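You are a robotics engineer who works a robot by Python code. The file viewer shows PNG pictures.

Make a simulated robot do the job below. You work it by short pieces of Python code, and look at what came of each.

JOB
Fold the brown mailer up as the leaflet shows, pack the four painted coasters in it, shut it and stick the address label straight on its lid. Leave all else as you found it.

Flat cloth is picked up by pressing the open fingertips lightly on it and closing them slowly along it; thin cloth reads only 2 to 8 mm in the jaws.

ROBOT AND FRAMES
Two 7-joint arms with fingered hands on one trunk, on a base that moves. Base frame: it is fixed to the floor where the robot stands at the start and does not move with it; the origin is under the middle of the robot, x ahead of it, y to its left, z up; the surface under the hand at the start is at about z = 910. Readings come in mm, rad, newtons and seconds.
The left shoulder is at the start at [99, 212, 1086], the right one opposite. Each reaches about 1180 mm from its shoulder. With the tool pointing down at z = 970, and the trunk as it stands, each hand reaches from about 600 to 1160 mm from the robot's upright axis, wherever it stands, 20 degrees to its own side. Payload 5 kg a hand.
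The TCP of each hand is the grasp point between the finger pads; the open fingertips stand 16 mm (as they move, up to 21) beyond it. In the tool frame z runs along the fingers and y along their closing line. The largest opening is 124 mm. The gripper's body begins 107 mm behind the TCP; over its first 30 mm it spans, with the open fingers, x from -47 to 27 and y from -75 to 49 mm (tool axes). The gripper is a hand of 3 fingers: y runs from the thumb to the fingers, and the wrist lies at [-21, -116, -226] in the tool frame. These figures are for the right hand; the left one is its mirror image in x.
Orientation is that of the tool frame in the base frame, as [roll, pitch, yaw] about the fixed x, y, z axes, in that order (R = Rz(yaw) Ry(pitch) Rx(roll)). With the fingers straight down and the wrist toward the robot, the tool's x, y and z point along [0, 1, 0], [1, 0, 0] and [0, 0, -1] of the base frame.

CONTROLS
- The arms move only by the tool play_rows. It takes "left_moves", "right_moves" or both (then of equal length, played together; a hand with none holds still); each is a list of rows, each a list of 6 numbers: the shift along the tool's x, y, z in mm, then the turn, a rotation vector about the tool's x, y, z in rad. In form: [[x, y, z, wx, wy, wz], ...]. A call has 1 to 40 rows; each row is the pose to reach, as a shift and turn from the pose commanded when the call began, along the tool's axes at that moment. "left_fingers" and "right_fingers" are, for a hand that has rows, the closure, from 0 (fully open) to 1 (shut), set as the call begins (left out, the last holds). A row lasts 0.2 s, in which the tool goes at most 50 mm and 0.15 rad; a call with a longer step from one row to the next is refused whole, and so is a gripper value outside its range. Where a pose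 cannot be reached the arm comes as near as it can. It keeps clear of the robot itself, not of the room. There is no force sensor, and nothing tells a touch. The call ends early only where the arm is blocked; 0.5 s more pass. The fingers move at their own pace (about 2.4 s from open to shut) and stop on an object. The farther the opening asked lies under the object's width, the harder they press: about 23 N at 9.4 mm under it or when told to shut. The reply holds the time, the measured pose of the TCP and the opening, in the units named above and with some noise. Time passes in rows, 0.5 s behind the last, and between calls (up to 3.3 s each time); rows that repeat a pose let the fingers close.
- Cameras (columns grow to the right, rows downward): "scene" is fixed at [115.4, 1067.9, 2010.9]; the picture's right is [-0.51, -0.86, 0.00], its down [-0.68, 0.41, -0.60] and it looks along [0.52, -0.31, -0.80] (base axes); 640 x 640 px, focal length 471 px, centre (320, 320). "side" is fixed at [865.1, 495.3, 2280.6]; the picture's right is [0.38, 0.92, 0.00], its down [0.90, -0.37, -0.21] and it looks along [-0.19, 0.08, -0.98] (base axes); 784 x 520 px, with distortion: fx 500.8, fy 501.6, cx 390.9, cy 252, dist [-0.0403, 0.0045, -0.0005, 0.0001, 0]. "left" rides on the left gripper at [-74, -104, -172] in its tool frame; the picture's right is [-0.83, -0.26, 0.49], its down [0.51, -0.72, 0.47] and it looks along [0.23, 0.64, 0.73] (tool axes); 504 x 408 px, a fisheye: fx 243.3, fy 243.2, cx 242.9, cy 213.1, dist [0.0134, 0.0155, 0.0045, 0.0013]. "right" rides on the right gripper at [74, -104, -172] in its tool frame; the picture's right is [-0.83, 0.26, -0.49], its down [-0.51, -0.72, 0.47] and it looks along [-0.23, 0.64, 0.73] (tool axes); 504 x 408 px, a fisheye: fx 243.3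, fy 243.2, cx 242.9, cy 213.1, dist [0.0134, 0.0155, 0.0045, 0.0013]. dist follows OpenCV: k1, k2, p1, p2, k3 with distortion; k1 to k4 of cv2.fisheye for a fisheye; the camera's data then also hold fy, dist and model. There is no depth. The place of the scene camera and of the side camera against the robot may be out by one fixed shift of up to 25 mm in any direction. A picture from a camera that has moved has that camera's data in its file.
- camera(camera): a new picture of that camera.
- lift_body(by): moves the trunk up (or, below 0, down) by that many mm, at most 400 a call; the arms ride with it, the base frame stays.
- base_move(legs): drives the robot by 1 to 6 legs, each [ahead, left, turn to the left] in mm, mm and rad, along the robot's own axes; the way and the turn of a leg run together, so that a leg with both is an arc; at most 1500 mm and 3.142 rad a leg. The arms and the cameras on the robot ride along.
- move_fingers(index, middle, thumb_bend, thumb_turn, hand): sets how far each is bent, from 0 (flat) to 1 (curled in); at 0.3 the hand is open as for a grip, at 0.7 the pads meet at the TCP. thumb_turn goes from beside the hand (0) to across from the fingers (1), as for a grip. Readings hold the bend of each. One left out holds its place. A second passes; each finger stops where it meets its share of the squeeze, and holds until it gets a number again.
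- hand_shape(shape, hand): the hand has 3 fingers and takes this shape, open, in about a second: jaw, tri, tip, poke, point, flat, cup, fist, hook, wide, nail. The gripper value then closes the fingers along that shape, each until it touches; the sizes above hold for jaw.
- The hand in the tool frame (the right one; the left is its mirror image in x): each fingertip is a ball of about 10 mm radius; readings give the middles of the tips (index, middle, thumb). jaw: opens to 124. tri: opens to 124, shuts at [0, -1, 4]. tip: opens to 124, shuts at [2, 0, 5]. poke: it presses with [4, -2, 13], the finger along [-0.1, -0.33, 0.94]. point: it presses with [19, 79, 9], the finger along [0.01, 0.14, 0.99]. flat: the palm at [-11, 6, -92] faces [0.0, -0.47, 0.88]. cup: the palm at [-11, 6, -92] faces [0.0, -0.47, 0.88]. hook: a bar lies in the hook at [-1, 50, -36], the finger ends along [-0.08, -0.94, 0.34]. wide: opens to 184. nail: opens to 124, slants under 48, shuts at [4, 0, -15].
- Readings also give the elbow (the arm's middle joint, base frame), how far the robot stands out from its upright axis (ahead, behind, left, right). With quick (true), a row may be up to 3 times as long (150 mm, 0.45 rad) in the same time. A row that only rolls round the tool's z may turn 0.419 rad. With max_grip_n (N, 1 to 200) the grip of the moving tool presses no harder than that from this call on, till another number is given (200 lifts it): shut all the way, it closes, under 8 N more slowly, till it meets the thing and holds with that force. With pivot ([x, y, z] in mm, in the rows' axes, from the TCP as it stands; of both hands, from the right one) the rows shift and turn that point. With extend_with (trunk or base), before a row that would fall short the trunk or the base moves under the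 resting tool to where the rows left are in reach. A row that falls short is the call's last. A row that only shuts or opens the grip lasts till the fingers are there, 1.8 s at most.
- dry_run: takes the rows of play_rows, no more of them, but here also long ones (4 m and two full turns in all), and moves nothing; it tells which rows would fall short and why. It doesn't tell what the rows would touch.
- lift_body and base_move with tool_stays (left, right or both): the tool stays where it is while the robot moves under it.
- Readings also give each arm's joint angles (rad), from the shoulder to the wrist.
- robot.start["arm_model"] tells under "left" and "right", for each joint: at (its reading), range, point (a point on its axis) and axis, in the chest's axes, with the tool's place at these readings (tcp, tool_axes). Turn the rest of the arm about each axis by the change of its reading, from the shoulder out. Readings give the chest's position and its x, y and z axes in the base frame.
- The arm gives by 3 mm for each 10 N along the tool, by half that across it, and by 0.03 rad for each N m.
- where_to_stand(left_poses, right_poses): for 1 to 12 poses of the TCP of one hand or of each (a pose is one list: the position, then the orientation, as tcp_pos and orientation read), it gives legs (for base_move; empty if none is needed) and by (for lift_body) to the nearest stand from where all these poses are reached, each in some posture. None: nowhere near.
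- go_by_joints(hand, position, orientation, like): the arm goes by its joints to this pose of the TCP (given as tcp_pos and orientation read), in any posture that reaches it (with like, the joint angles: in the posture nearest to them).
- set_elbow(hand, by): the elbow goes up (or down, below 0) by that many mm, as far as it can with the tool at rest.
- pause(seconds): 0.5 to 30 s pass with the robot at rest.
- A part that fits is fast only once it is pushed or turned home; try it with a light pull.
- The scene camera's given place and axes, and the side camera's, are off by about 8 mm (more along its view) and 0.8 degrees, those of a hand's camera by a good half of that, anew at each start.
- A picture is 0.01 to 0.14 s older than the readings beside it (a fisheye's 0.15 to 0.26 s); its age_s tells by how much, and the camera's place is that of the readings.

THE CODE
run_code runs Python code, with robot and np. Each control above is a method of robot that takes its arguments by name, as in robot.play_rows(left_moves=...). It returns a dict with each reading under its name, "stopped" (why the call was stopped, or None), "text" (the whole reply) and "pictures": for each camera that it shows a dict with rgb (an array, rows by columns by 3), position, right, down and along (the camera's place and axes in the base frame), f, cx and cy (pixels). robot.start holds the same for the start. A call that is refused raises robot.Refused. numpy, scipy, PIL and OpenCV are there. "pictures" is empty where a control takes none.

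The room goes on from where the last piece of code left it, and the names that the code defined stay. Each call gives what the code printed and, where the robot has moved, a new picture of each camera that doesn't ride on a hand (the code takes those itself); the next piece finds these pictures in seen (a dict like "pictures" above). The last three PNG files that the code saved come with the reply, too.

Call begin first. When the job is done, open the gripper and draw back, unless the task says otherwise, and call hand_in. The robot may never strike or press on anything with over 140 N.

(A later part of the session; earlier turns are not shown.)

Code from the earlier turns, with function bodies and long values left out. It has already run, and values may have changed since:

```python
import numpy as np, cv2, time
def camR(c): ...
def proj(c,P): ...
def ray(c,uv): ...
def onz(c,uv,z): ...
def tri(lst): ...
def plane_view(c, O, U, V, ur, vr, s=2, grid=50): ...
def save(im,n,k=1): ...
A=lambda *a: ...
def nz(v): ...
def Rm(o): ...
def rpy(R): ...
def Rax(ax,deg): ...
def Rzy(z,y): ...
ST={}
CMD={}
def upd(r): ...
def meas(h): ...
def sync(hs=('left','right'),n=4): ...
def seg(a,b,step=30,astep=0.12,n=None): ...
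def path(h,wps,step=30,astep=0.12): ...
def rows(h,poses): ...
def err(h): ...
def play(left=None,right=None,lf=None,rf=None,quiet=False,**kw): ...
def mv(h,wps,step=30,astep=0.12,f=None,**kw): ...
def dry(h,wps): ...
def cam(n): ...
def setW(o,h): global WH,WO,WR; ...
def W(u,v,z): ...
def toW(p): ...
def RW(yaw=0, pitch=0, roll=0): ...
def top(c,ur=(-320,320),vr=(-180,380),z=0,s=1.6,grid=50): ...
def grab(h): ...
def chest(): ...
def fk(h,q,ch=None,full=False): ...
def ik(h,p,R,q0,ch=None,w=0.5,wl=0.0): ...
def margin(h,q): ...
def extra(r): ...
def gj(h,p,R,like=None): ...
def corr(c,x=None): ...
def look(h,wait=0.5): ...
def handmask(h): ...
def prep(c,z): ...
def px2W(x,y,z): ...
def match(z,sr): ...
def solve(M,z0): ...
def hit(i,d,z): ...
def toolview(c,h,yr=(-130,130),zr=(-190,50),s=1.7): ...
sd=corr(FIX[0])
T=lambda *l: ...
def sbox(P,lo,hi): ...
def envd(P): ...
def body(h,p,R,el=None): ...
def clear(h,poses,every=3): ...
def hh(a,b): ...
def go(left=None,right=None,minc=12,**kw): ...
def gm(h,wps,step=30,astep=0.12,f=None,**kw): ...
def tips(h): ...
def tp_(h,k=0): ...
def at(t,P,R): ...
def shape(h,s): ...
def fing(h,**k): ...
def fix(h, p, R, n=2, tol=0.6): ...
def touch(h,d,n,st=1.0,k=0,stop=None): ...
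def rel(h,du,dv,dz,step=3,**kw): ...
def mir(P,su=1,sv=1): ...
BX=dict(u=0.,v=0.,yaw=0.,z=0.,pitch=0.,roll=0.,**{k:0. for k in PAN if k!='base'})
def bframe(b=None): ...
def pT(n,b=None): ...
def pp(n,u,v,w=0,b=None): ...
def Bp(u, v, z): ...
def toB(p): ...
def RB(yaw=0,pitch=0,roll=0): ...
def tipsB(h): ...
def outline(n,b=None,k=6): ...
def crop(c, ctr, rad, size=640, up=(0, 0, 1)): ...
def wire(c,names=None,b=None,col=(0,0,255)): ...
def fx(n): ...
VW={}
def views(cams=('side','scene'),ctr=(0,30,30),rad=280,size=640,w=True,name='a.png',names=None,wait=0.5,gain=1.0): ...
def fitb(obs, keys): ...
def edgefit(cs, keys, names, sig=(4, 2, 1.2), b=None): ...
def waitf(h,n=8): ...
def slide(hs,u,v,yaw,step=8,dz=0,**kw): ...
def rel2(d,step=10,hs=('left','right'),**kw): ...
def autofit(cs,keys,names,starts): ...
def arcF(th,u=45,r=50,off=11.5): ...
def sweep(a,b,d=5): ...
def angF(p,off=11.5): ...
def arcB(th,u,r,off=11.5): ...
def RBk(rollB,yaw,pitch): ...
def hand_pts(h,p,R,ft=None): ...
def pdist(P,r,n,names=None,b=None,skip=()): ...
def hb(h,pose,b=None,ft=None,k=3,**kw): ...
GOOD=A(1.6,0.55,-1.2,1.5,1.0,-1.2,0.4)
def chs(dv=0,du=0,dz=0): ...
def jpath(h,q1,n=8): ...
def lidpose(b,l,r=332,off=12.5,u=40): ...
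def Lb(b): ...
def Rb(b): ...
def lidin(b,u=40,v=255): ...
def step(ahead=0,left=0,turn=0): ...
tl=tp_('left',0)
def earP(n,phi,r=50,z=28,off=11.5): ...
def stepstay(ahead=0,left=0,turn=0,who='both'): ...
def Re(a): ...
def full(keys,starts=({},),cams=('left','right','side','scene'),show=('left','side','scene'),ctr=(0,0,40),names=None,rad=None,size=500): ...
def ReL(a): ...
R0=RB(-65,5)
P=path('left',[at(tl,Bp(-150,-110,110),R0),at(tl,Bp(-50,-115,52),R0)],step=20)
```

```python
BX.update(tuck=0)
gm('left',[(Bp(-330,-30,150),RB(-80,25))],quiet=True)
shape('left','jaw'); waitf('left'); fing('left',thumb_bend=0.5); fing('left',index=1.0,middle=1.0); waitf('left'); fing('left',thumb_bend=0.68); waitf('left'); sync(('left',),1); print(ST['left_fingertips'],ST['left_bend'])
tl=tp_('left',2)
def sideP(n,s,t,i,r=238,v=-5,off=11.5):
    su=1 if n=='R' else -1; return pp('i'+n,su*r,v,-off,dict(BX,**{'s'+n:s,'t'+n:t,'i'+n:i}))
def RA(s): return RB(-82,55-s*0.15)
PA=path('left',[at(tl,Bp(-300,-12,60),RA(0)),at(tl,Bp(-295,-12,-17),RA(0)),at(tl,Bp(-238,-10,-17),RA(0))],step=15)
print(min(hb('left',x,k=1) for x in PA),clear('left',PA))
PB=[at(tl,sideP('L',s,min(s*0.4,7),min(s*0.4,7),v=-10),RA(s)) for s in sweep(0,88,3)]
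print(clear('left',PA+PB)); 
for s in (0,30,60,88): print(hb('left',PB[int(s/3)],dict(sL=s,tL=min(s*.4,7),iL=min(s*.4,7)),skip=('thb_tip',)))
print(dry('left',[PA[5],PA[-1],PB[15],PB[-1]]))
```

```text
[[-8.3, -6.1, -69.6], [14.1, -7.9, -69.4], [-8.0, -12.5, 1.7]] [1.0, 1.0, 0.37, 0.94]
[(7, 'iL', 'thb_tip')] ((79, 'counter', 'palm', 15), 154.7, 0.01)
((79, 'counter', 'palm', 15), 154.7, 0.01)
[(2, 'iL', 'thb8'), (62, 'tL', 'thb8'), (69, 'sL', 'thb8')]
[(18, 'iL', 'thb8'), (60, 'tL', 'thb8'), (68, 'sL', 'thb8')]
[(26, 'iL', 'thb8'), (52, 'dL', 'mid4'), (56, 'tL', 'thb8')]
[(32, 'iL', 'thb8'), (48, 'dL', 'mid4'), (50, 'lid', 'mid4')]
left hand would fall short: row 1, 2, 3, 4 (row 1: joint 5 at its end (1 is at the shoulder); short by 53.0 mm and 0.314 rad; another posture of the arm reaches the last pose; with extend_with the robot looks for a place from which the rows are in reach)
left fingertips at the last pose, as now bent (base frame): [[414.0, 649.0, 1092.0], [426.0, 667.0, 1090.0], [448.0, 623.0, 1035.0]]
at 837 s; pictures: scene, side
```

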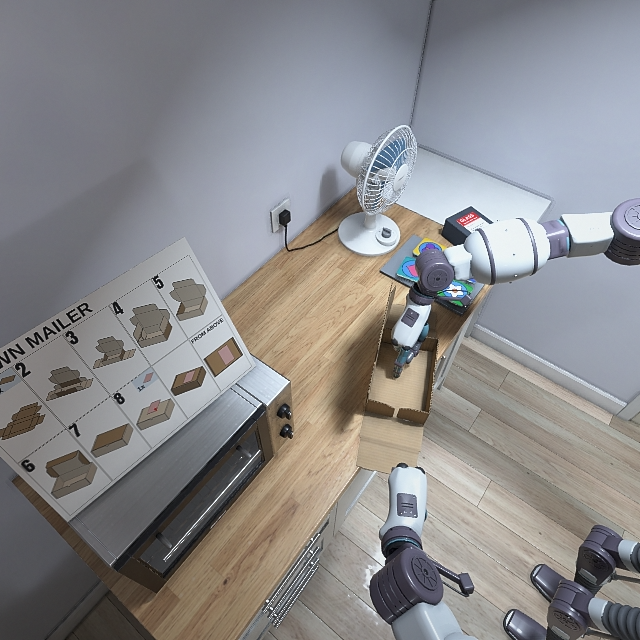

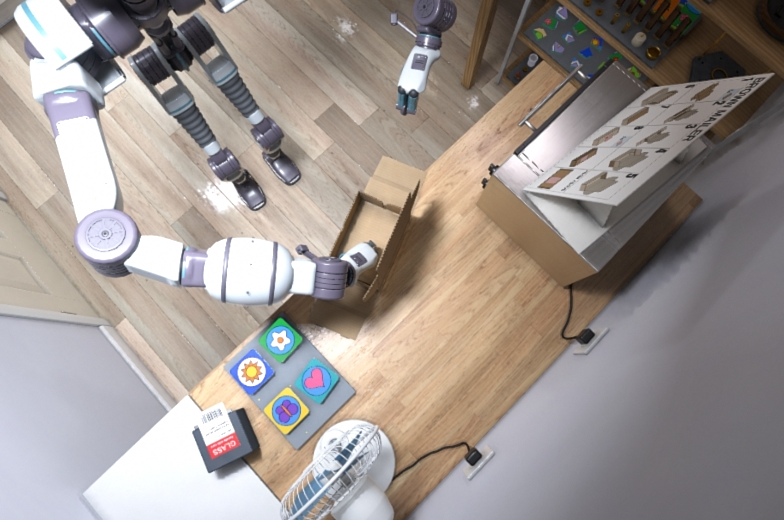

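```python
print(ST['left_joint angles'],toW(ST['left_elbow']))
def sols(h,pose,ch=None):
    out=[]
    for q0 in (GOOD,A(1.6,.6,-1.5,1.5,0,0.8,1),A(0.6,.6,-.6,1.8,0.3,.6,0),A(1.0,1,-1,1.8,2.3,-.8,-1.3),A(.8,.8,-1,2,-.8,-1,1.5)):
        q,e=ik(h,*pose,q0,ch=ch,w=0.3,wl=3)
        if e<1 and all(np.abs(q-o).max()>0.3 for o in out):
            out.append(q); print('   ',q.round(2),toW(fk(h,q,ch,full=True)[2][3]).round(),margin(h,q).min().round(2))
for pose in (CMD['left'],PA[-1],PB[15],PB[-1]): print('pose'); sols('left',pose)
print(toW(onz(sd,(492,0),900)).round(),toW(onz(sd,(468,86),0)).round(),toW(onz(sd,(530,0),900)).round())
```

```text
[2.079, 1.658, -1.824, 2.077, 2.328, -0.571, -0.984] [-598.70124366 -829.63617109  364.1       ]
pose
    [ 1.81  1.65 -1.57  2.07  2.37 -0.55 -1.01] [-601. -830.  372.] 0.44
    [ 0.64  1.75 -0.52  2.07 -0.41  0.45  1.82] [-594. -813.  446.] 0.44
    [ 0.35  1.91 -0.36  2.07  0.08  0.42  1.38] [-576. -787.  517.] 0.44
pose
    [ 0.9   1.29 -1.04  1.75  0.4   0.66  0.7 ] [-571. -735.  237.] 0.76
    [ 0.65  1.23 -0.72  1.75  0.18  0.63  0.87] [-563. -757.  200.] 0.76
    [ 0.4   0.43  0.28  1.75  1.91 -1.12 -1.28] [-330. -798.  -59.] 0.76
pose
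    [ 1.25  1.38 -1.22  1.93  0.24  0.42  1.01] [-583. -726.  298.] 0.59
    [ 0.46  0.83  0.01  1.93  1.99 -0.76 -1.03] [-474. -774.   52.] 0.59
    [ 0.78  1.3  -0.66  1.93 -0.18  0.41  1.36] [-575. -746.  242.] 0.59
pose
    [ 0.83  1.   -0.43  1.96  1.81 -0.56 -0.7 ] [-514. -687.  137.] 0.55
    [ 1.62  1.26 -1.48  1.96 -0.28  0.21  1.61] [-564. -656.  312.] 0.55
[-788. -507.  -10.] [-969. -643. -910.] [-882. -433.  -10.]
at 837 s; pictures: none, as the robot has not moved
```

```python
pose=at(tl,Bp(-310,-12,50),RA(0))
q1,e=ik('left',*pose,A(0.4,0.55,0.2,1.8,1.95,-1.0,-1.2),w=0.3,wl=3); print(q1.round(2),e,jpath('left',q1),toW(fk('left',q1,full=True)[2][3]))
gj('left',*pose,q1)
PA=path('left',[at(tl,Bp(-295,-12,-17),RA(0)),at(tl,Bp(-238,-10,-17),RA(0))],step=15)
print(clear('left',PA+PB)); print(dry('left',[PA[3],PA[-1],PB[8],PB[15],PB[22],PB[-1]]))
```

```text
[ 0.38  0.47  0.45  1.82  1.93 -1.24 -1.15] 0.004175181174156355 ((91, 'counter', 'thb_tip', np.float64(1.0)), array([ 61, 199])) [-349.4955461  -805.86913585  -49.41019641]
[] None [0.185, 0.967, 0.129, 1.824, 2.562, -0.794, -1.566]
((80, 'counter', 'thumb', 9), 0.0, 0.47)
every row is in reach
left fingertips at the last pose, as now bent (base frame): [[415.0, 649.0, 1092.0], [427.0, 668.0, 1090.0], [449.0, 623.0, 1035.0]]
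at 844 s; pictures: scene, side
```

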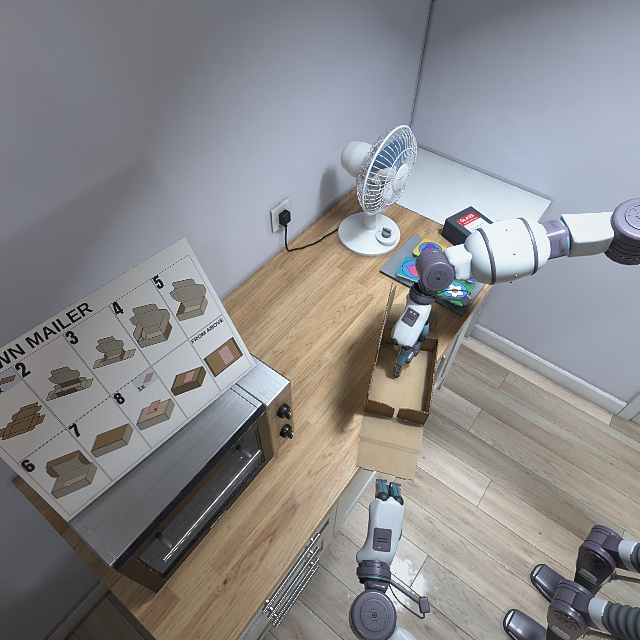

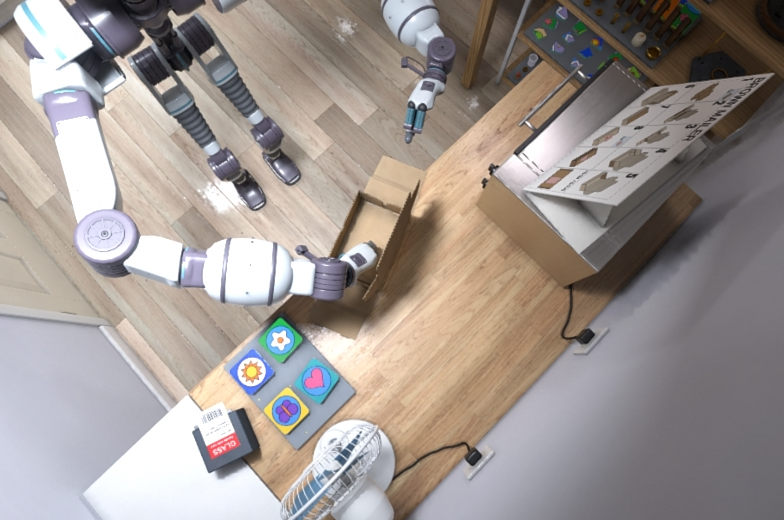

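```python
go(left=PA); fix('left',*PA[-1])
go(left=PB[:21]); print(tipsB('left')[2],toB(sideP('L',60,7,7,v=-10)),tp_('left',2),tipsB('right')[0])
BX.update(sL=60,tL=7,iL=7)
NM=['eBR','eFR','eBL','eFL','B','lid','F','dR','dL','sR','iR','sL','iL','tuck']
full(['u','v','yaw','sL','tL','iL'],[{}],show=('left','right','side'),ctr=(-110,0,60),rad={'left':130,'right':130,'side':200,'scene':200})
```

```text
left t 846.9 err [-1.4 -1.8 -0.8] [ 0.1  0.  -0.1] w 56.2 q [ 0.34  0.8  -0.03  1.75  2.38 -0.78 -1.56] elb [-248.  797.  947.]
left t 852.3 err [-0.5  1.9 -0.2] [-0.2 -0.2  0.3] w 59.4 q [ 0.61  1.09 -0.3   1.95  2.23 -0.5  -1.12] elb [-203.  888. 1067.]
[-188.1  -14.1   99.3] [-177.05213001  -10.          108.38934043] [-12.  -23.2   1.3] [12.5 15.8 11.3]
{'u': -3.0, 'v': -129.5, 'yaw': 28.5, 'sL': 54.2, 'tL': 5.7, 'iL': 6.3} 0.776
at 853 s; pictures: scene, side, a.png
```

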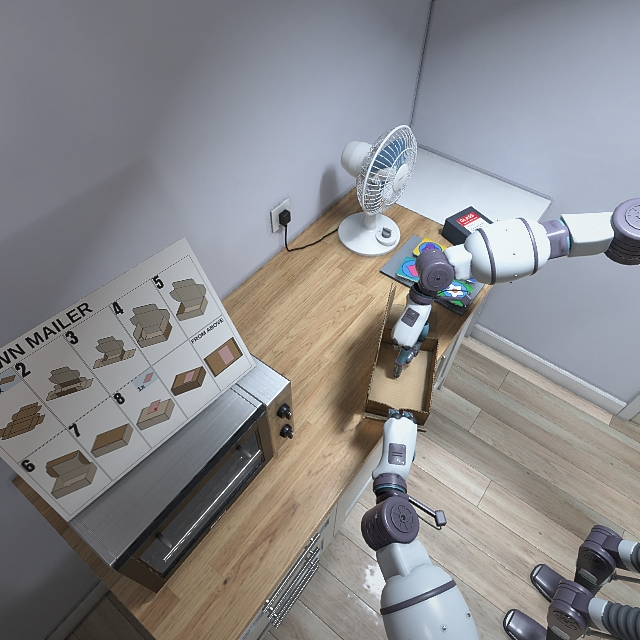

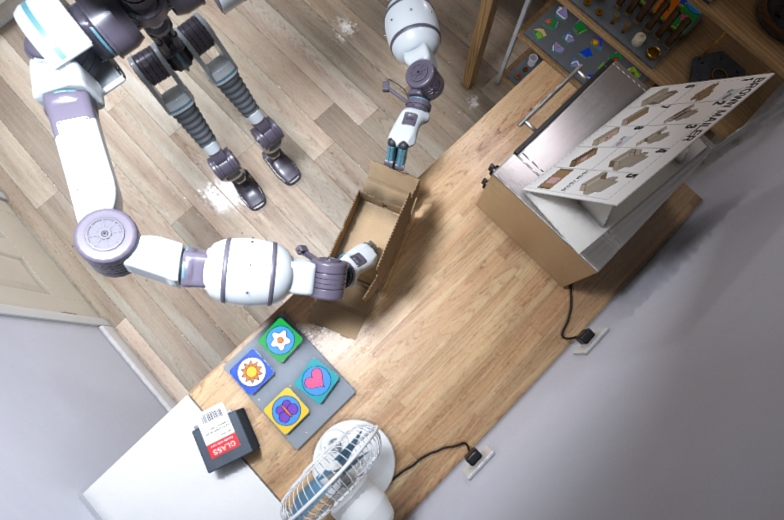

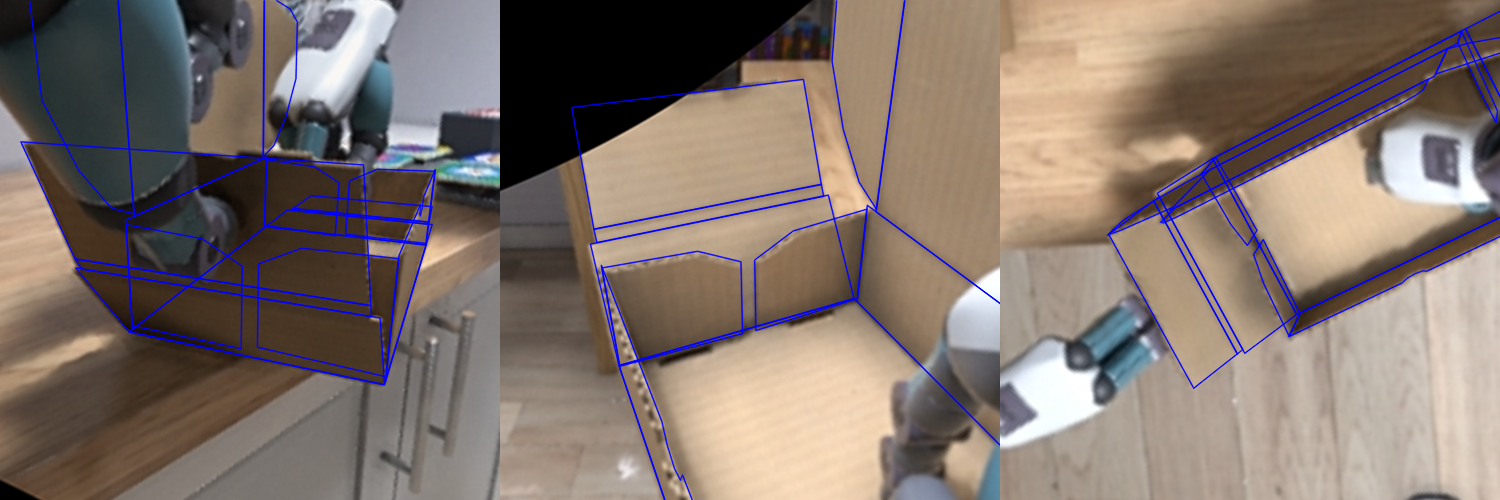

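```python
def hh2(a,b,fl=None,fr=None):
    P,r,n=hand_pts('left',*a,fl); Q,s,m=hand_pts('right',*b,fr); D=np.linalg.norm(P[:,None]-Q[None],axis=2)-r[:,None]-s[None]
    i,j=np.unravel_index(D.argmin(),D.shape); return round(float(D[i,j])),n[i],m[j]
tl=tp_('left',2)
PB=[at(tl,sideP('L',s,6,6,v=-10),RA(s)) for s in sweep(56,90,2.5)]+[at(tl,sideP('L',90,a,a,v=-10),RB(-82,41.5-(a-6)*0.5)) for a in sweep(6,24,2)]
print(hh2(PB[-1],meas('right')),hb('left',PB[-1],dict(sL=90,tL=24,iL=24),skip=('thb_tip',)))
go(left=PB); print(tipsB('left')[2],toB(sideP('L',90,24,24,v=-10)),tp_('left',2),tipsB('right')[0])
BX.update(sL=90,tL=24,iL=24)
full(['u','v','yaw','sL','tL','iL'],[{},dict(tL=35,iL=12)],show=('left','right','scene'),ctr=(-110,0,70),rad={'left':120,'right':120,'side':200,'scene':150})
```

```text
(93, 'thb_tip', 'idx3') [(23, 'iL', 'thb8'), (37, 'tL', 'thb8'), (37, 'tuck', 'knuckle')]
left t 858.3 err [-0.5  3.4 -1.2] [-0.4  0.1 -0. ] w 59.1 q [ 1.18  1.04 -0.82  1.92  1.63 -0.55 -0.42] elb [ -78.  904. 1110.]
[-89.3  -6.1 114.6] [-86.58824277 -10.         115.51232962] [-10.1 -22.8   1.3] [12.6 15.2 11.8]
{'u': -5.1, 'v': -129.5, 'yaw': 28.8, 'sL': 92.1, 'tL': 37.3, 'iL': 11.1} 0.714
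at 859 s; pictures: scene, side, a.png
```

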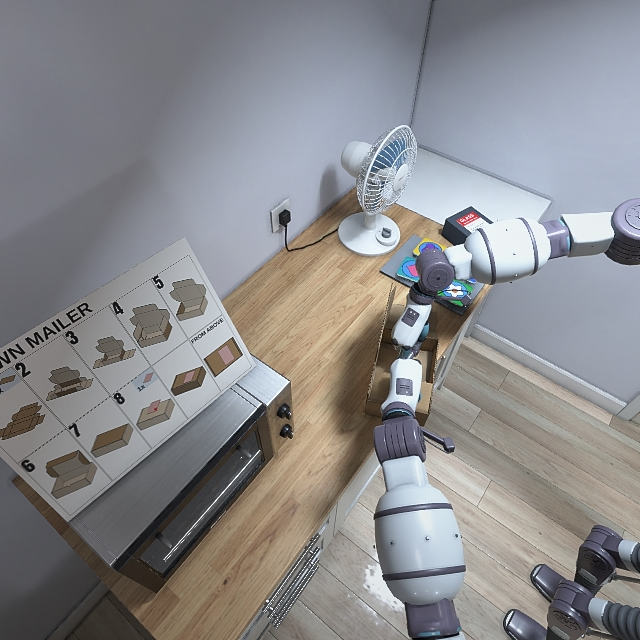

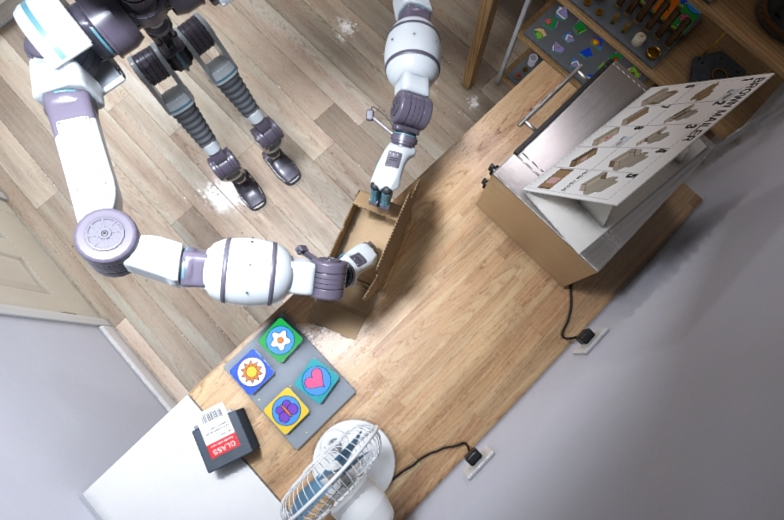

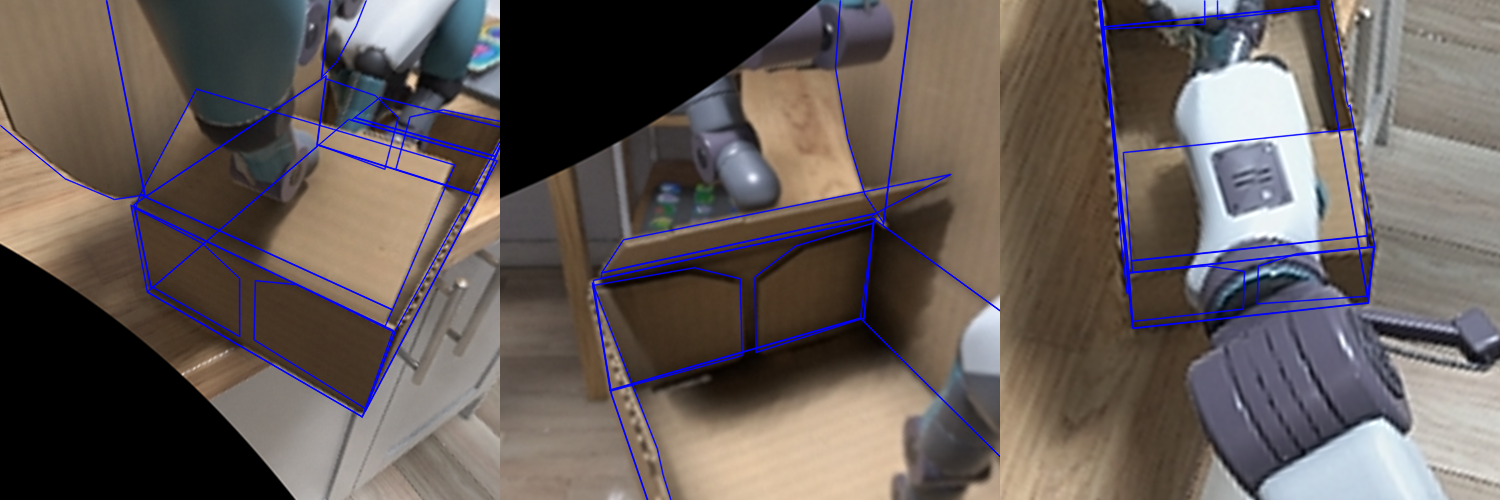

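```python
BX.update(u=-3.5,sL=91)
def split(th): t=min(th*0.62,85); return t,th-t
PB=[at(tl,sideP('L',91,*split(a),v=-10),RB(-82,32.5-(a-48)*0.1)) for a in sweep(48,105,3)]
print(hh2(PB[-1],meas('right')),hb('left',PB[-1],dict(sL=90,tL=65,iL=40),skip=('thb_tip',)))
go(left=PB); print(tipsB('left')[2],toB(sideP('L',91,*split(105),v=-10)),tp_('left',2),tipsB('right')[0])
BX.update(sL=90,tL=65,iL=40)
full([],show=('left','right','scene'),ctr=(-100,0,50),rad={'left':120,'right':110,'side':200,'scene':150})
save(np.concatenate([VW['left']['rgb'],wire(VW['right'],['sL','tL','iL','F','B']),VW['side']['rgb']],1),'a.png')
```

```text
(43, 'mid5', 'knuckle') [(4, 'iL', 'thb8'), (11, 'tL', 'thb7'), (18, 'sL', 'thb7')]
left t 863.3 err [-0.2  2.1  0.8] [-0.3 -0.2  0.3] w 58.5 q [ 1.23  0.96 -0.9   1.87  1.47 -0.61 -0.3 ] elb [ -48.  886. 1096.]
[-60.   -7.4  71.5] [-60.59655945 -10.          70.26565378] [-11.  -21.    1.9] [10.6 14.  12.6]
at 864 s; pictures: scene, side, a.png
```

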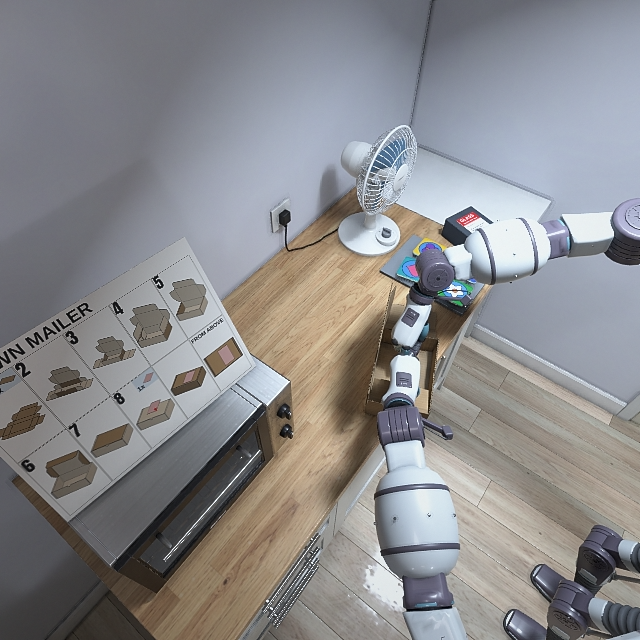

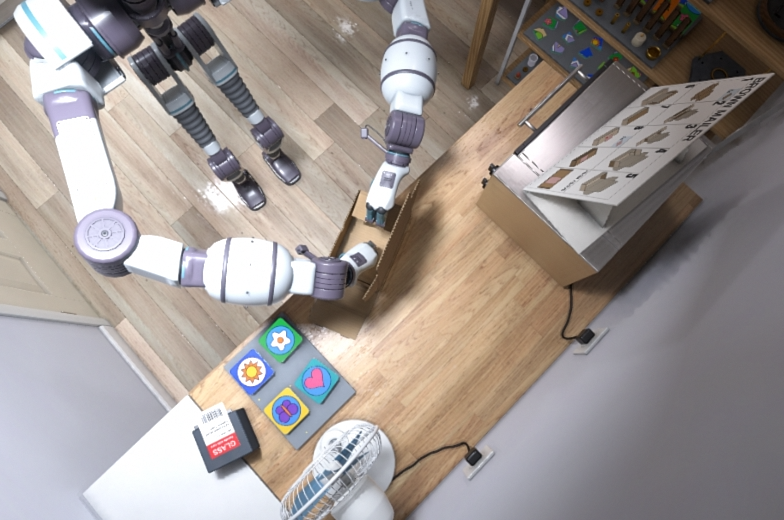

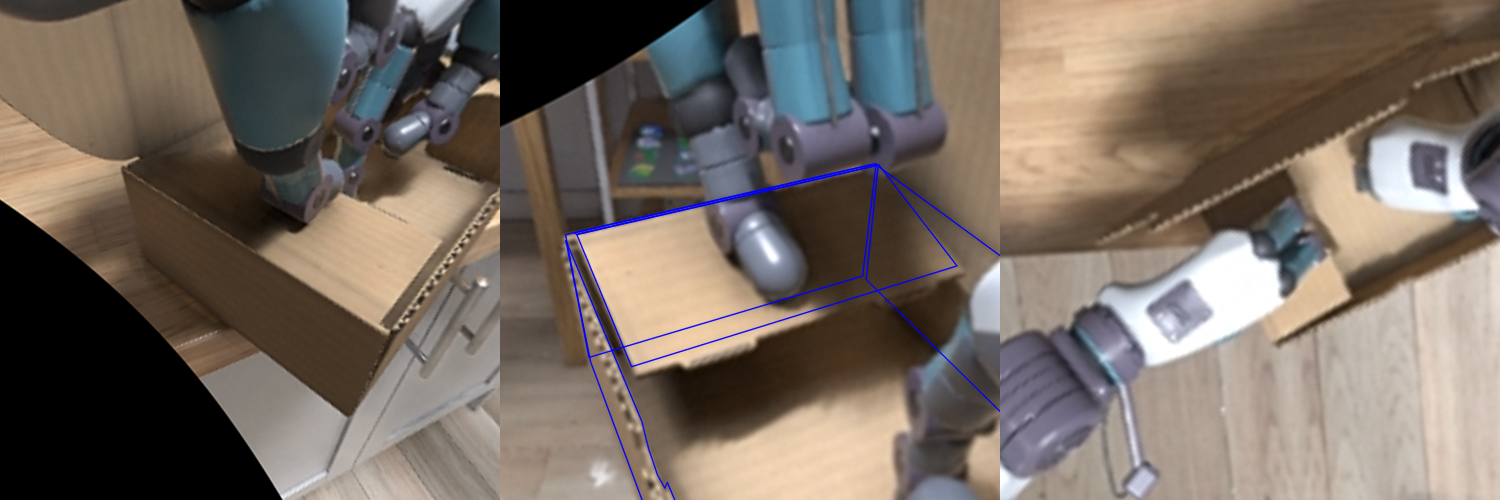

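```python
PB=[at(tl,sideP('L',91,*split(a),v=-10),RB(-82,32.5-(a-48)*0.1)) for a in sweep(105,50,4)]
PB+=[at(tl,sideP('L',s,*split(40),v=-10),RB(-82,33)) for s in sweep(88,45,4)]
go(left=PB,quiet=True)
gm('left',[at(tl,Bp(-230,-15,170),RB(-82,25))],step=15,quiet=True)
BX.update(sL=65,tL=50,iL=5)
full(['u','v','yaw','sL','tL','iL'],[dict(sL=s,tL=t_) for s in (60,68) for t_ in (45,60,75)],show=('left','right','side'),ctr=(-110,0,70),rad={'left':120,'right':120,'side':170,'scene':150})
shape('left','jaw'); play(lf=0.55,quiet=True); waitf('left'); print(ST['left_fingertips'],ST['left_gripper_width'])
```

```text
{'u': -2.3, 'v': -129.7, 'yaw': 28.7, 'sL': 66.9, 'tL': 59.9, 'iL': 5.0} 0.67
[[-7.5, 37.4, 5.0], [16.2, 38.2, 4.8], [0.0, -38.4, 3.5]] 56.2
at 876 s; pictures: scene, side, a.png
```

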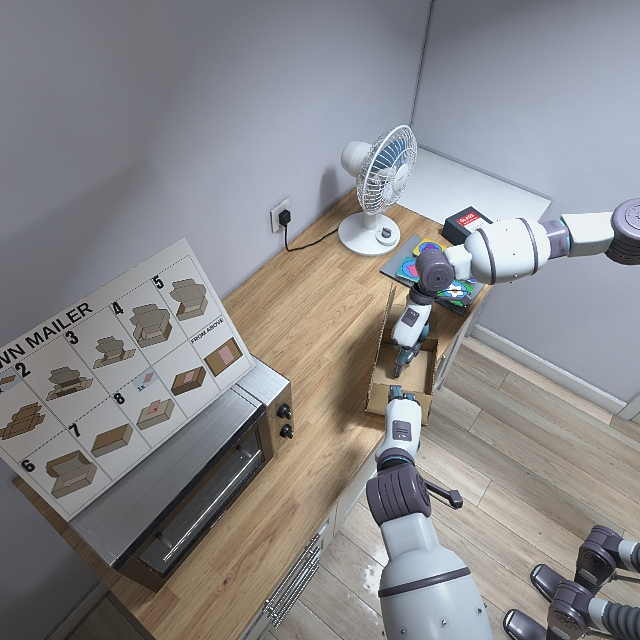

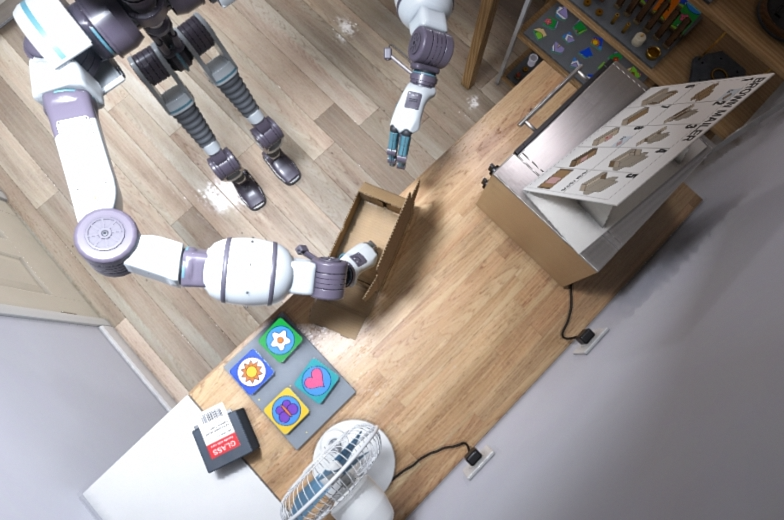

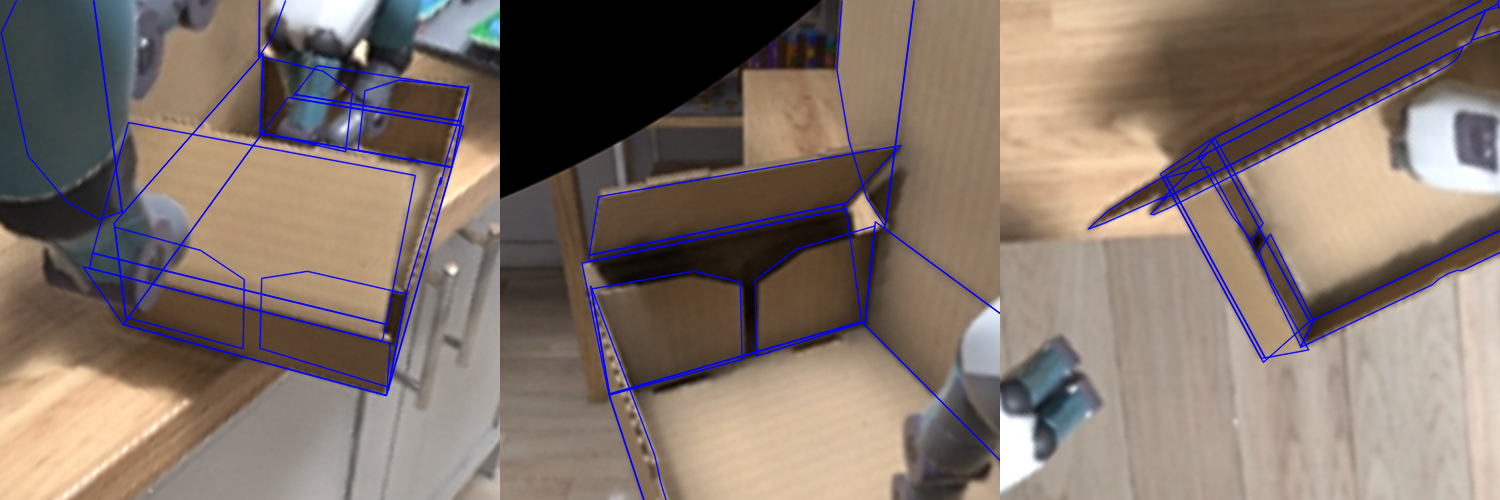

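```python
def split(th): t=min(th-8,92); return t,th-t
def jawpose(n,Fp,Tp,v=-6,yaw=90):
    su=1 if n=='R' else -1; d=Fp-Tp; pitch=np.degrees(np.arctan2(d[1],-su*d[0])); R=RB(su*yaw,pitch); m=(Fp+Tp)/2
    return at(A(su*-2.0,0,4.2),Bp(m[0],v,m[1]),R),np.linalg.norm(d)-20,pitch
def Fpt(n,s,th,r=240,off=11.5): return toB(sideP(n,s,*split(th),r=r,v=0,off=off))[[0,2]]
def rollstate(n,th,gap=0):
    su=1 if n=='R' else -1
    Fp=Fpt(n,90.5,th,r=np.interp(th,[130,180],[240,231])); Tp=A(su*(128+gap),np.interp(th,[75,90,110,180],[51,45,42,42]))
    return jawpose(n,Fp,Tp)
def startstate(n,s,th,pitch,off=11.5):
    su=1 if n=='R' else -1; Fp=Fpt(n,s,th,off=off); a=np.radians(pitch); return jawpose(n,Fp,Fp-76*A(-su*np.cos(a),np.sin(a)))
S=[startstate('L',67,63,38,40),startstate('L',67,63,38,16)]
P=path('left',[s[0] for s in S],step=12); print(min(hb('left',x,k=1) for x in P),clear('left',P)); go(left=P); fix('left',*P[-1])
S=[startstate('L',s,63+(s-67)*0.5,38-(s-67)*0.12) for s in sweep(67,90,2.3)]+[rollstate('L',th) for th in sweep(78,99,3)]
print([(round(s[1]),round(s[2])) for s in S]); go(left=[s[0] for s in S]); print(tipsB('left'))
wlast=56
for th in (110,119,127,135):
    pose,w,pt=rollstate('L',th); print(th,round(w),round(pt),hh2(pose,meas('right')),end=' ')
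    f=None
    if wlast-w>=3.2: f=1-w/124; wlast=w
    go(left=path('left',[pose],step=2.5,astep=0.03),lf=f,quiet=True); print(ST['left_gripper_width'],tipsB('left')[:,[0,2]].ravel())
BX.update(sL=90,tL=92,iL=43)
full([],show=('left','right','scene'),ctr=(-100,0,50),rad={'left':120,'right':110,'side':200,'scene':150})
save(np.concatenate([wire(VW['left'],['sL','tL','F','B']),wire(VW['right'],['sL','tL','iL','F','B'])],1),'a.png',1.2)
```

```text
[(6, 'iL', 'idx_tip')] ((133, 'counter', 'thumb', 8), 0.0, 0.51)
left t 878.3 err [ 1.2  3.6 -0. ] [-0.3 -0.2  0.3] w 56.2 q [ 0.9   1.13 -0.6   1.88  2.21 -0.61 -1.07] elb [-156.  909. 1102.]
[(56, 38), (56, 38), (56, 37), (56, 37), (56, 37), (56, 37), (56, 36), (56, 36), (56, 36), (56, 36), (56, 35), (57, 34), (57, 32), (57, 31), (57, 29), (57, 28), (56, 26), (56, 24), (55, 22)]
left t 884.1 err [-2.  -1.2  3. ] [ 0.2 -0.3  0. ] w 55.7 q [ 1.22  1.04 -0.92  1.87  1.73 -0.71 -0.6 ] elb [ -73.  904. 1113.]
[[ -59.   -17.8   74.4]
 [ -58.5    4.8   73.8]
 [-129.7  -10.2   46.9]]
110 52 17 (40, 'mid8', 'idx4') 47.3 [ -61.4   63.5  -61.1   63.8 -126.7   44.8]
119 49 11 (34, 'mid7', 'idx4') 47.8 [ -59.9   56.   -57.9   56.2 -126.7   44.1]
127 45 6 (31, 'mid6', 'idx4') 45.2 [ -63.7   49.3  -61.4   50.6 -126.7   44. ]
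135 41 1 (27, 'mid6', 'idx4') 40.3 [ -67.3   42.3  -65.1   44.2 -126.5   43.5]
at 890 s; pictures: scene, side, a.png
```

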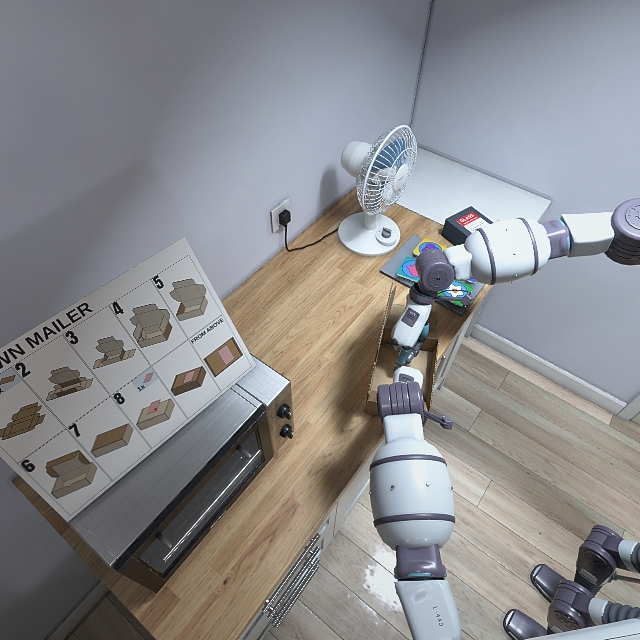

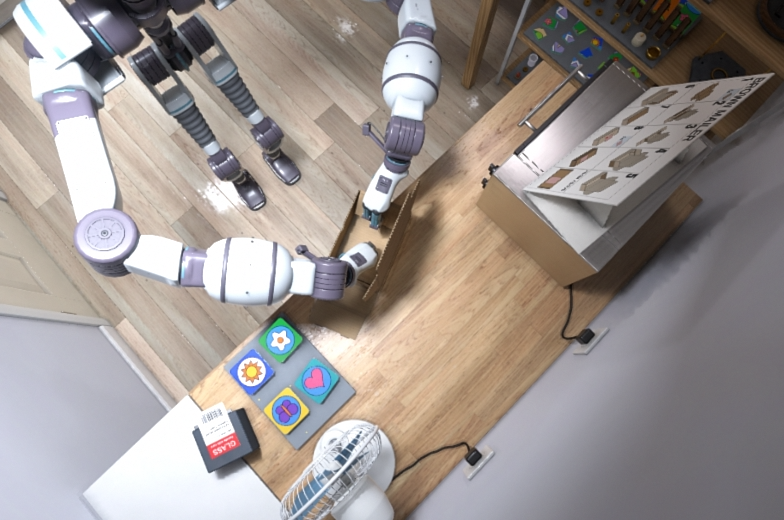

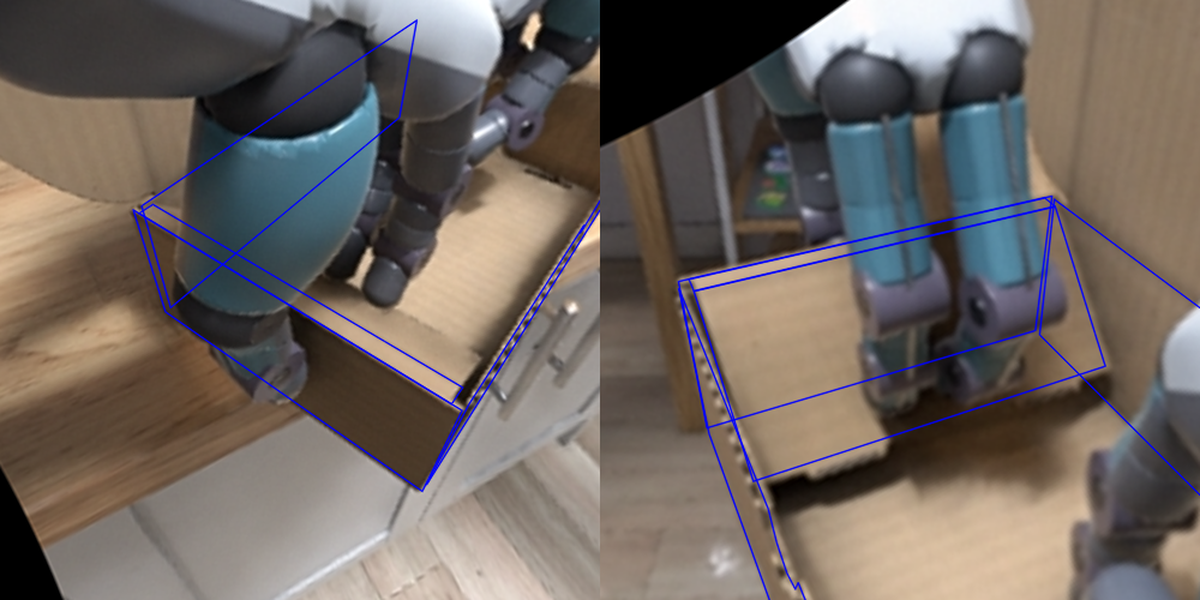

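```python
for th in (143,151,159,166,173,180):
    pose,w,pt=rollstate('L',th); print(th,round(w),round(pt),hh2(pose,meas('right')),end=' ')
    f=None
    if wlast-w>=3.2: f=1-w/124; wlast=w
    go(left=path('left',[pose],step=2.5,astep=0.03),lf=f,quiet=True); print(ST['left_gripper_width'],tipsB('left')[:,[0,2]].ravel())
BX.update(sL=90,tL=90,iL=90)
views(('right',),ctr=(-100,0,30),rad=100,size=560); v1=wire(VW['right'],['sL','tL','iL','F','B'])
play(lf=1.0,quiet=True); upd(robot.pause(seconds=1)); print(ST['left_gripper_width'],tipsB('left'))
views(('right',),ctr=(-100,0,30),rad=100,size=560)
save(np.concatenate([v1,VW['right']['rgb']],1),'a.png')
```

```text
143 36 -4 (30, 'mid5', 'idx4') 36.1 [ -74.4   38.3  -71.4   37.7 -125.6   42.8]
151 32 -8 (28, 'mid5', 'idx5') 30.4 [ -77.    35.9  -76.1   36.4 -125.2   43.7]
159 27 -12 (29, 'mid4', 'idx5') 26.5 [ -85.7   33.9  -84.5   33.8 -127.2   43.8]
166 22 -16 (29, 'mid4', 'idx5') 25.4 [ -88.    32.2  -84.9   32.1 -126.5   44.6]
173 18 -19 (29, 'mid3', 'idx4') 24.7 [ -88.3   32.6  -85.8   30.7 -126.2   45.5]
180 13 -23 (28, 'mid3', 'idx5') 23.6 [ -91.6   33.4  -88.1   31.7 -127.4   48. ]
21.9 [[ -96.3  -19.8   32.4]
 [ -94.1    3.5   32.5]
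 [-128.5  -10.7   47.3]]
at 902 s; pictures: scene, side, a.png
```

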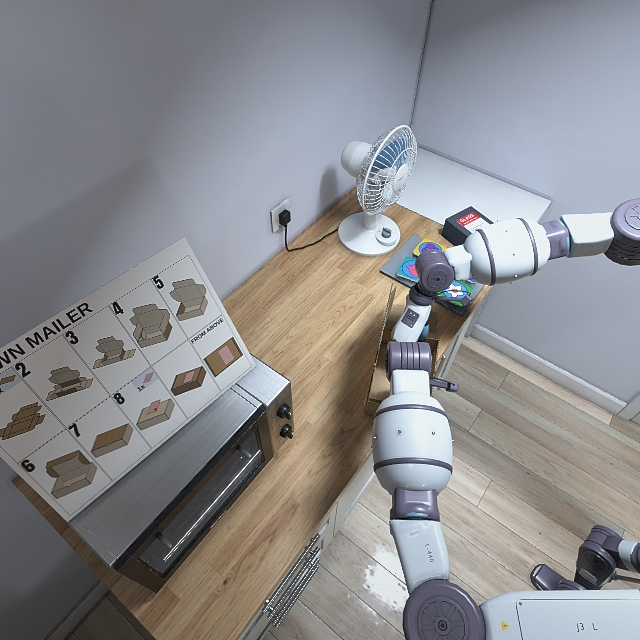

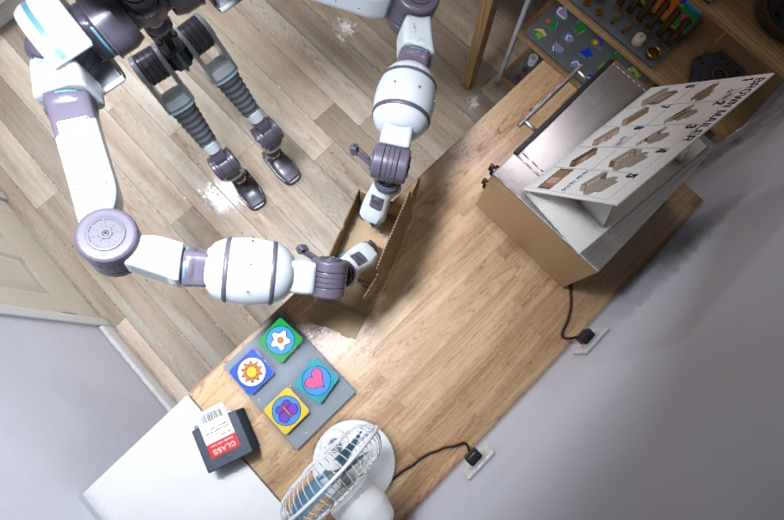

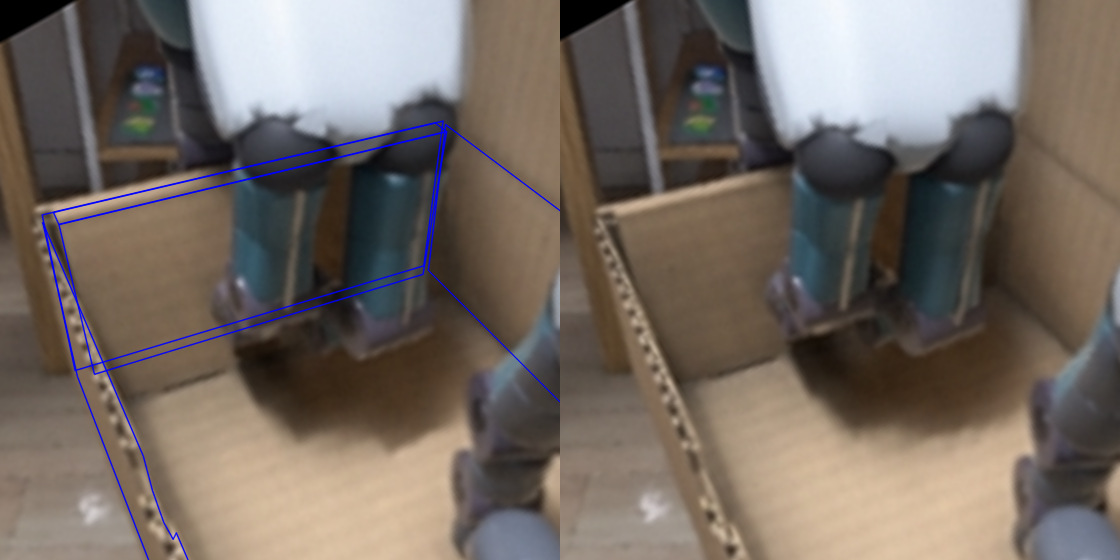

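```python
def slots(v,im,col=(255,0,0)):
    for su in (1,-1):
        for a,b in ((-55,-24),(24,55)):
            P=np.array([pp('base',su*u,vv,1.3) for u,vv in ((107.2,a),(111.8,a),(111.8,b),(107.2,b))]); cv2.polylines(im,[(proj(v,P)*16).round().astype(np.int32)],True,col,1,cv2.LINE_AA,4)
    return im
v=crop(VW['rawright'],Bp(-105,-35,15),55,600)
save(np.concatenate([np.clip(v['rgb']*1.4,0,255).astype(np.uint8),slots(v,wire(v,['iL','F','base']))],1),'a.png')
```

```text
at 902 s; pictures: a.png
```

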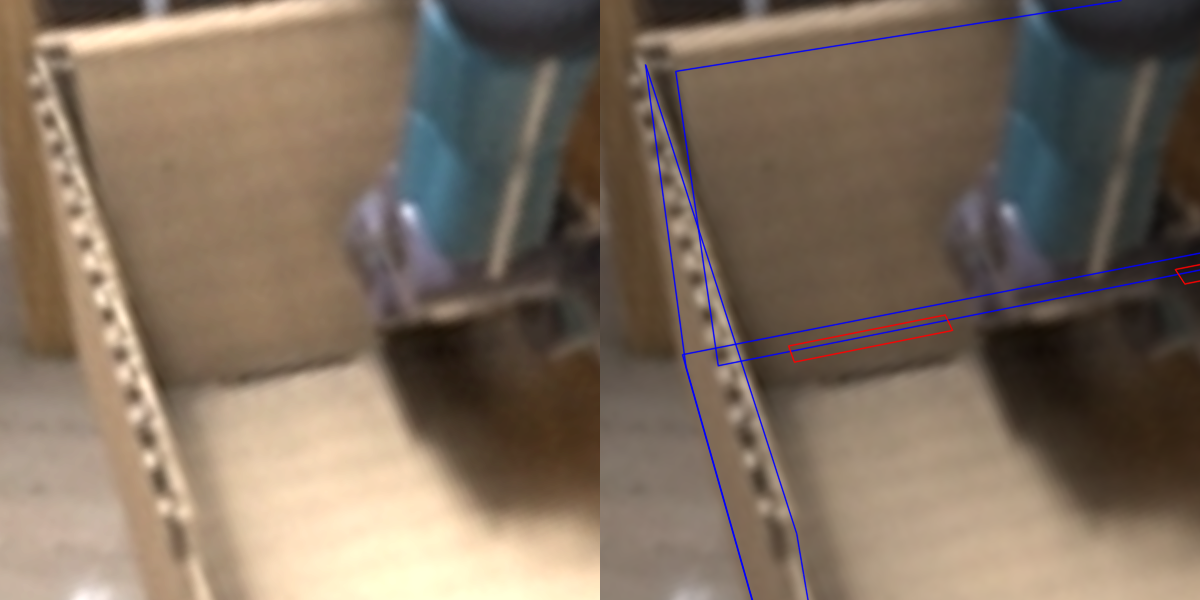

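```python
play(lf=1-27/124,quiet=True); waitf('left',3); print(ST['left_gripper_width'],tipsB('left')[:,[0,2]].ravel())
pose,w,pt=jawpose('L',A(-86,16),A(-129.5,23)); print(w,pt)
go(left=path('left',[pose],step=3,astep=0.04),quiet=True); print(ST['left_gripper_width'],tipsB('left')[:,[0,2]].ravel())
pose,w,pt=jawpose('L',A(-95,15.5),A(-128.5,21.5))
go(left=path('left',[pose],step=1.5,astep=0.04),lf=1.0,quiet=True); upd(robot.pause(seconds=1.5)); print(ST['left_gripper_width'],tipsB('left')[:,[0,2]].ravel(),err('left'))
VW['rawright']=fx('right'); v=crop(VW['rawright'],Bp(-105,-35,15),55,500)
save(np.concatenate([np.clip(v['rgb']*1.4,0,255).astype(np.uint8),slots(v,wire(v,['iL','F','base']))],1),'a.png')
```

```text
27.4 [ -95.7   30.3  -94.1   29.9 -131.2   45.7]
24.05961870012041 -9.141640223524895
27.1 [ -90.6   19.3  -88.7   19.7 -130.2   27.6]
9.4 [-100.2   17.5 -100.    17.6 -124.    23.6] (array([-2.07809026, -3.09745514,  0.6657861 ]), array([-0.18852472, -0.43041235, -0.05383789]))
at 908 s; pictures: scene, side, a.png
```

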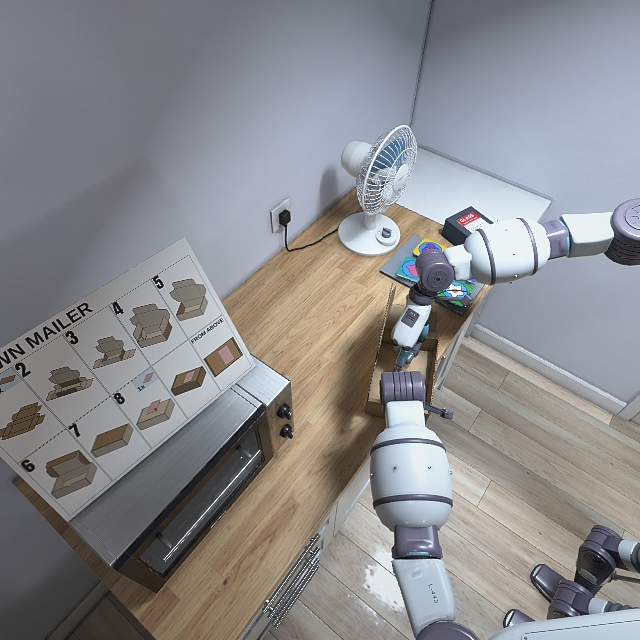

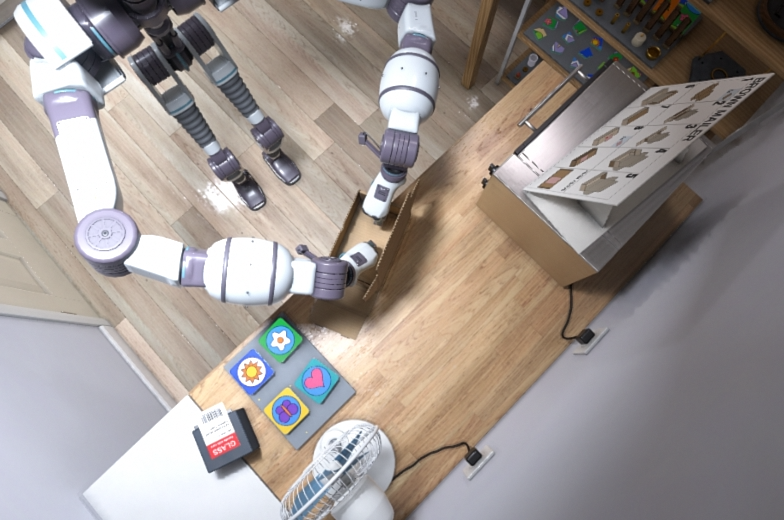

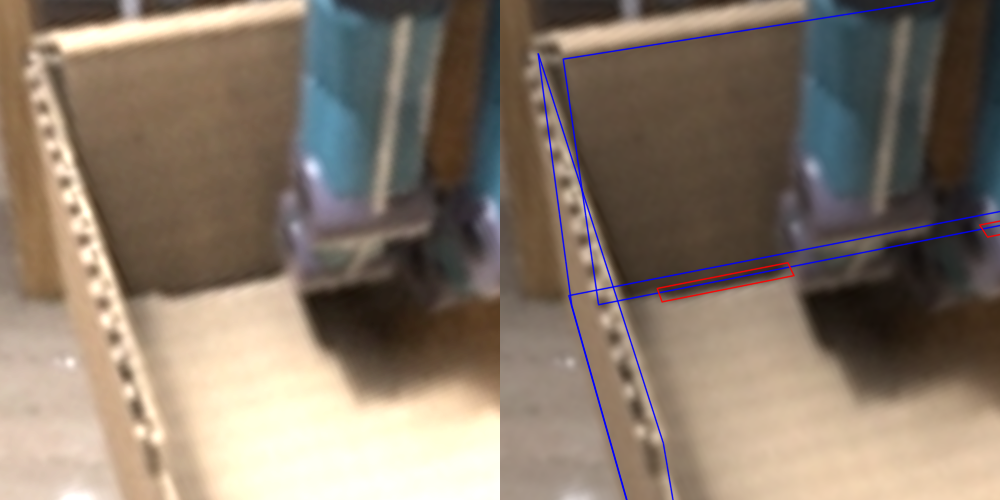

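```python
play(lf=0.68,quiet=True); waitf('left',3)
mv('left',[(CMD['left'][0]+A(0,0,80),None)],step=10,quiet=True); sync(('left',),1)
gm('left',[(Bp(-190,-50,150),RB(-65,5))],quiet=True)
NM=['eBR','eFR','B','lid','F','dR','dL','sR','iR','sL','iL','tuck']
full(['u','v','yaw','sL','F','B'],[{}],show=('left','right','side'),ctr=(-60,0,40),rad={'left':150,'right':130,'side':200,'scene':200})
save(np.concatenate([wire(VW['left'],['sL','F','B']),VW['right']['rgb'],VW['side']['rgb']],1),'a.png')
```

```text
{'u': -3.5, 'v': -128.9, 'yaw': 29.1, 'sL': 89.3, 'F': 88.8, 'B': 90.9} 0.784
at 916 s; pictures: scene, side, a.png
```

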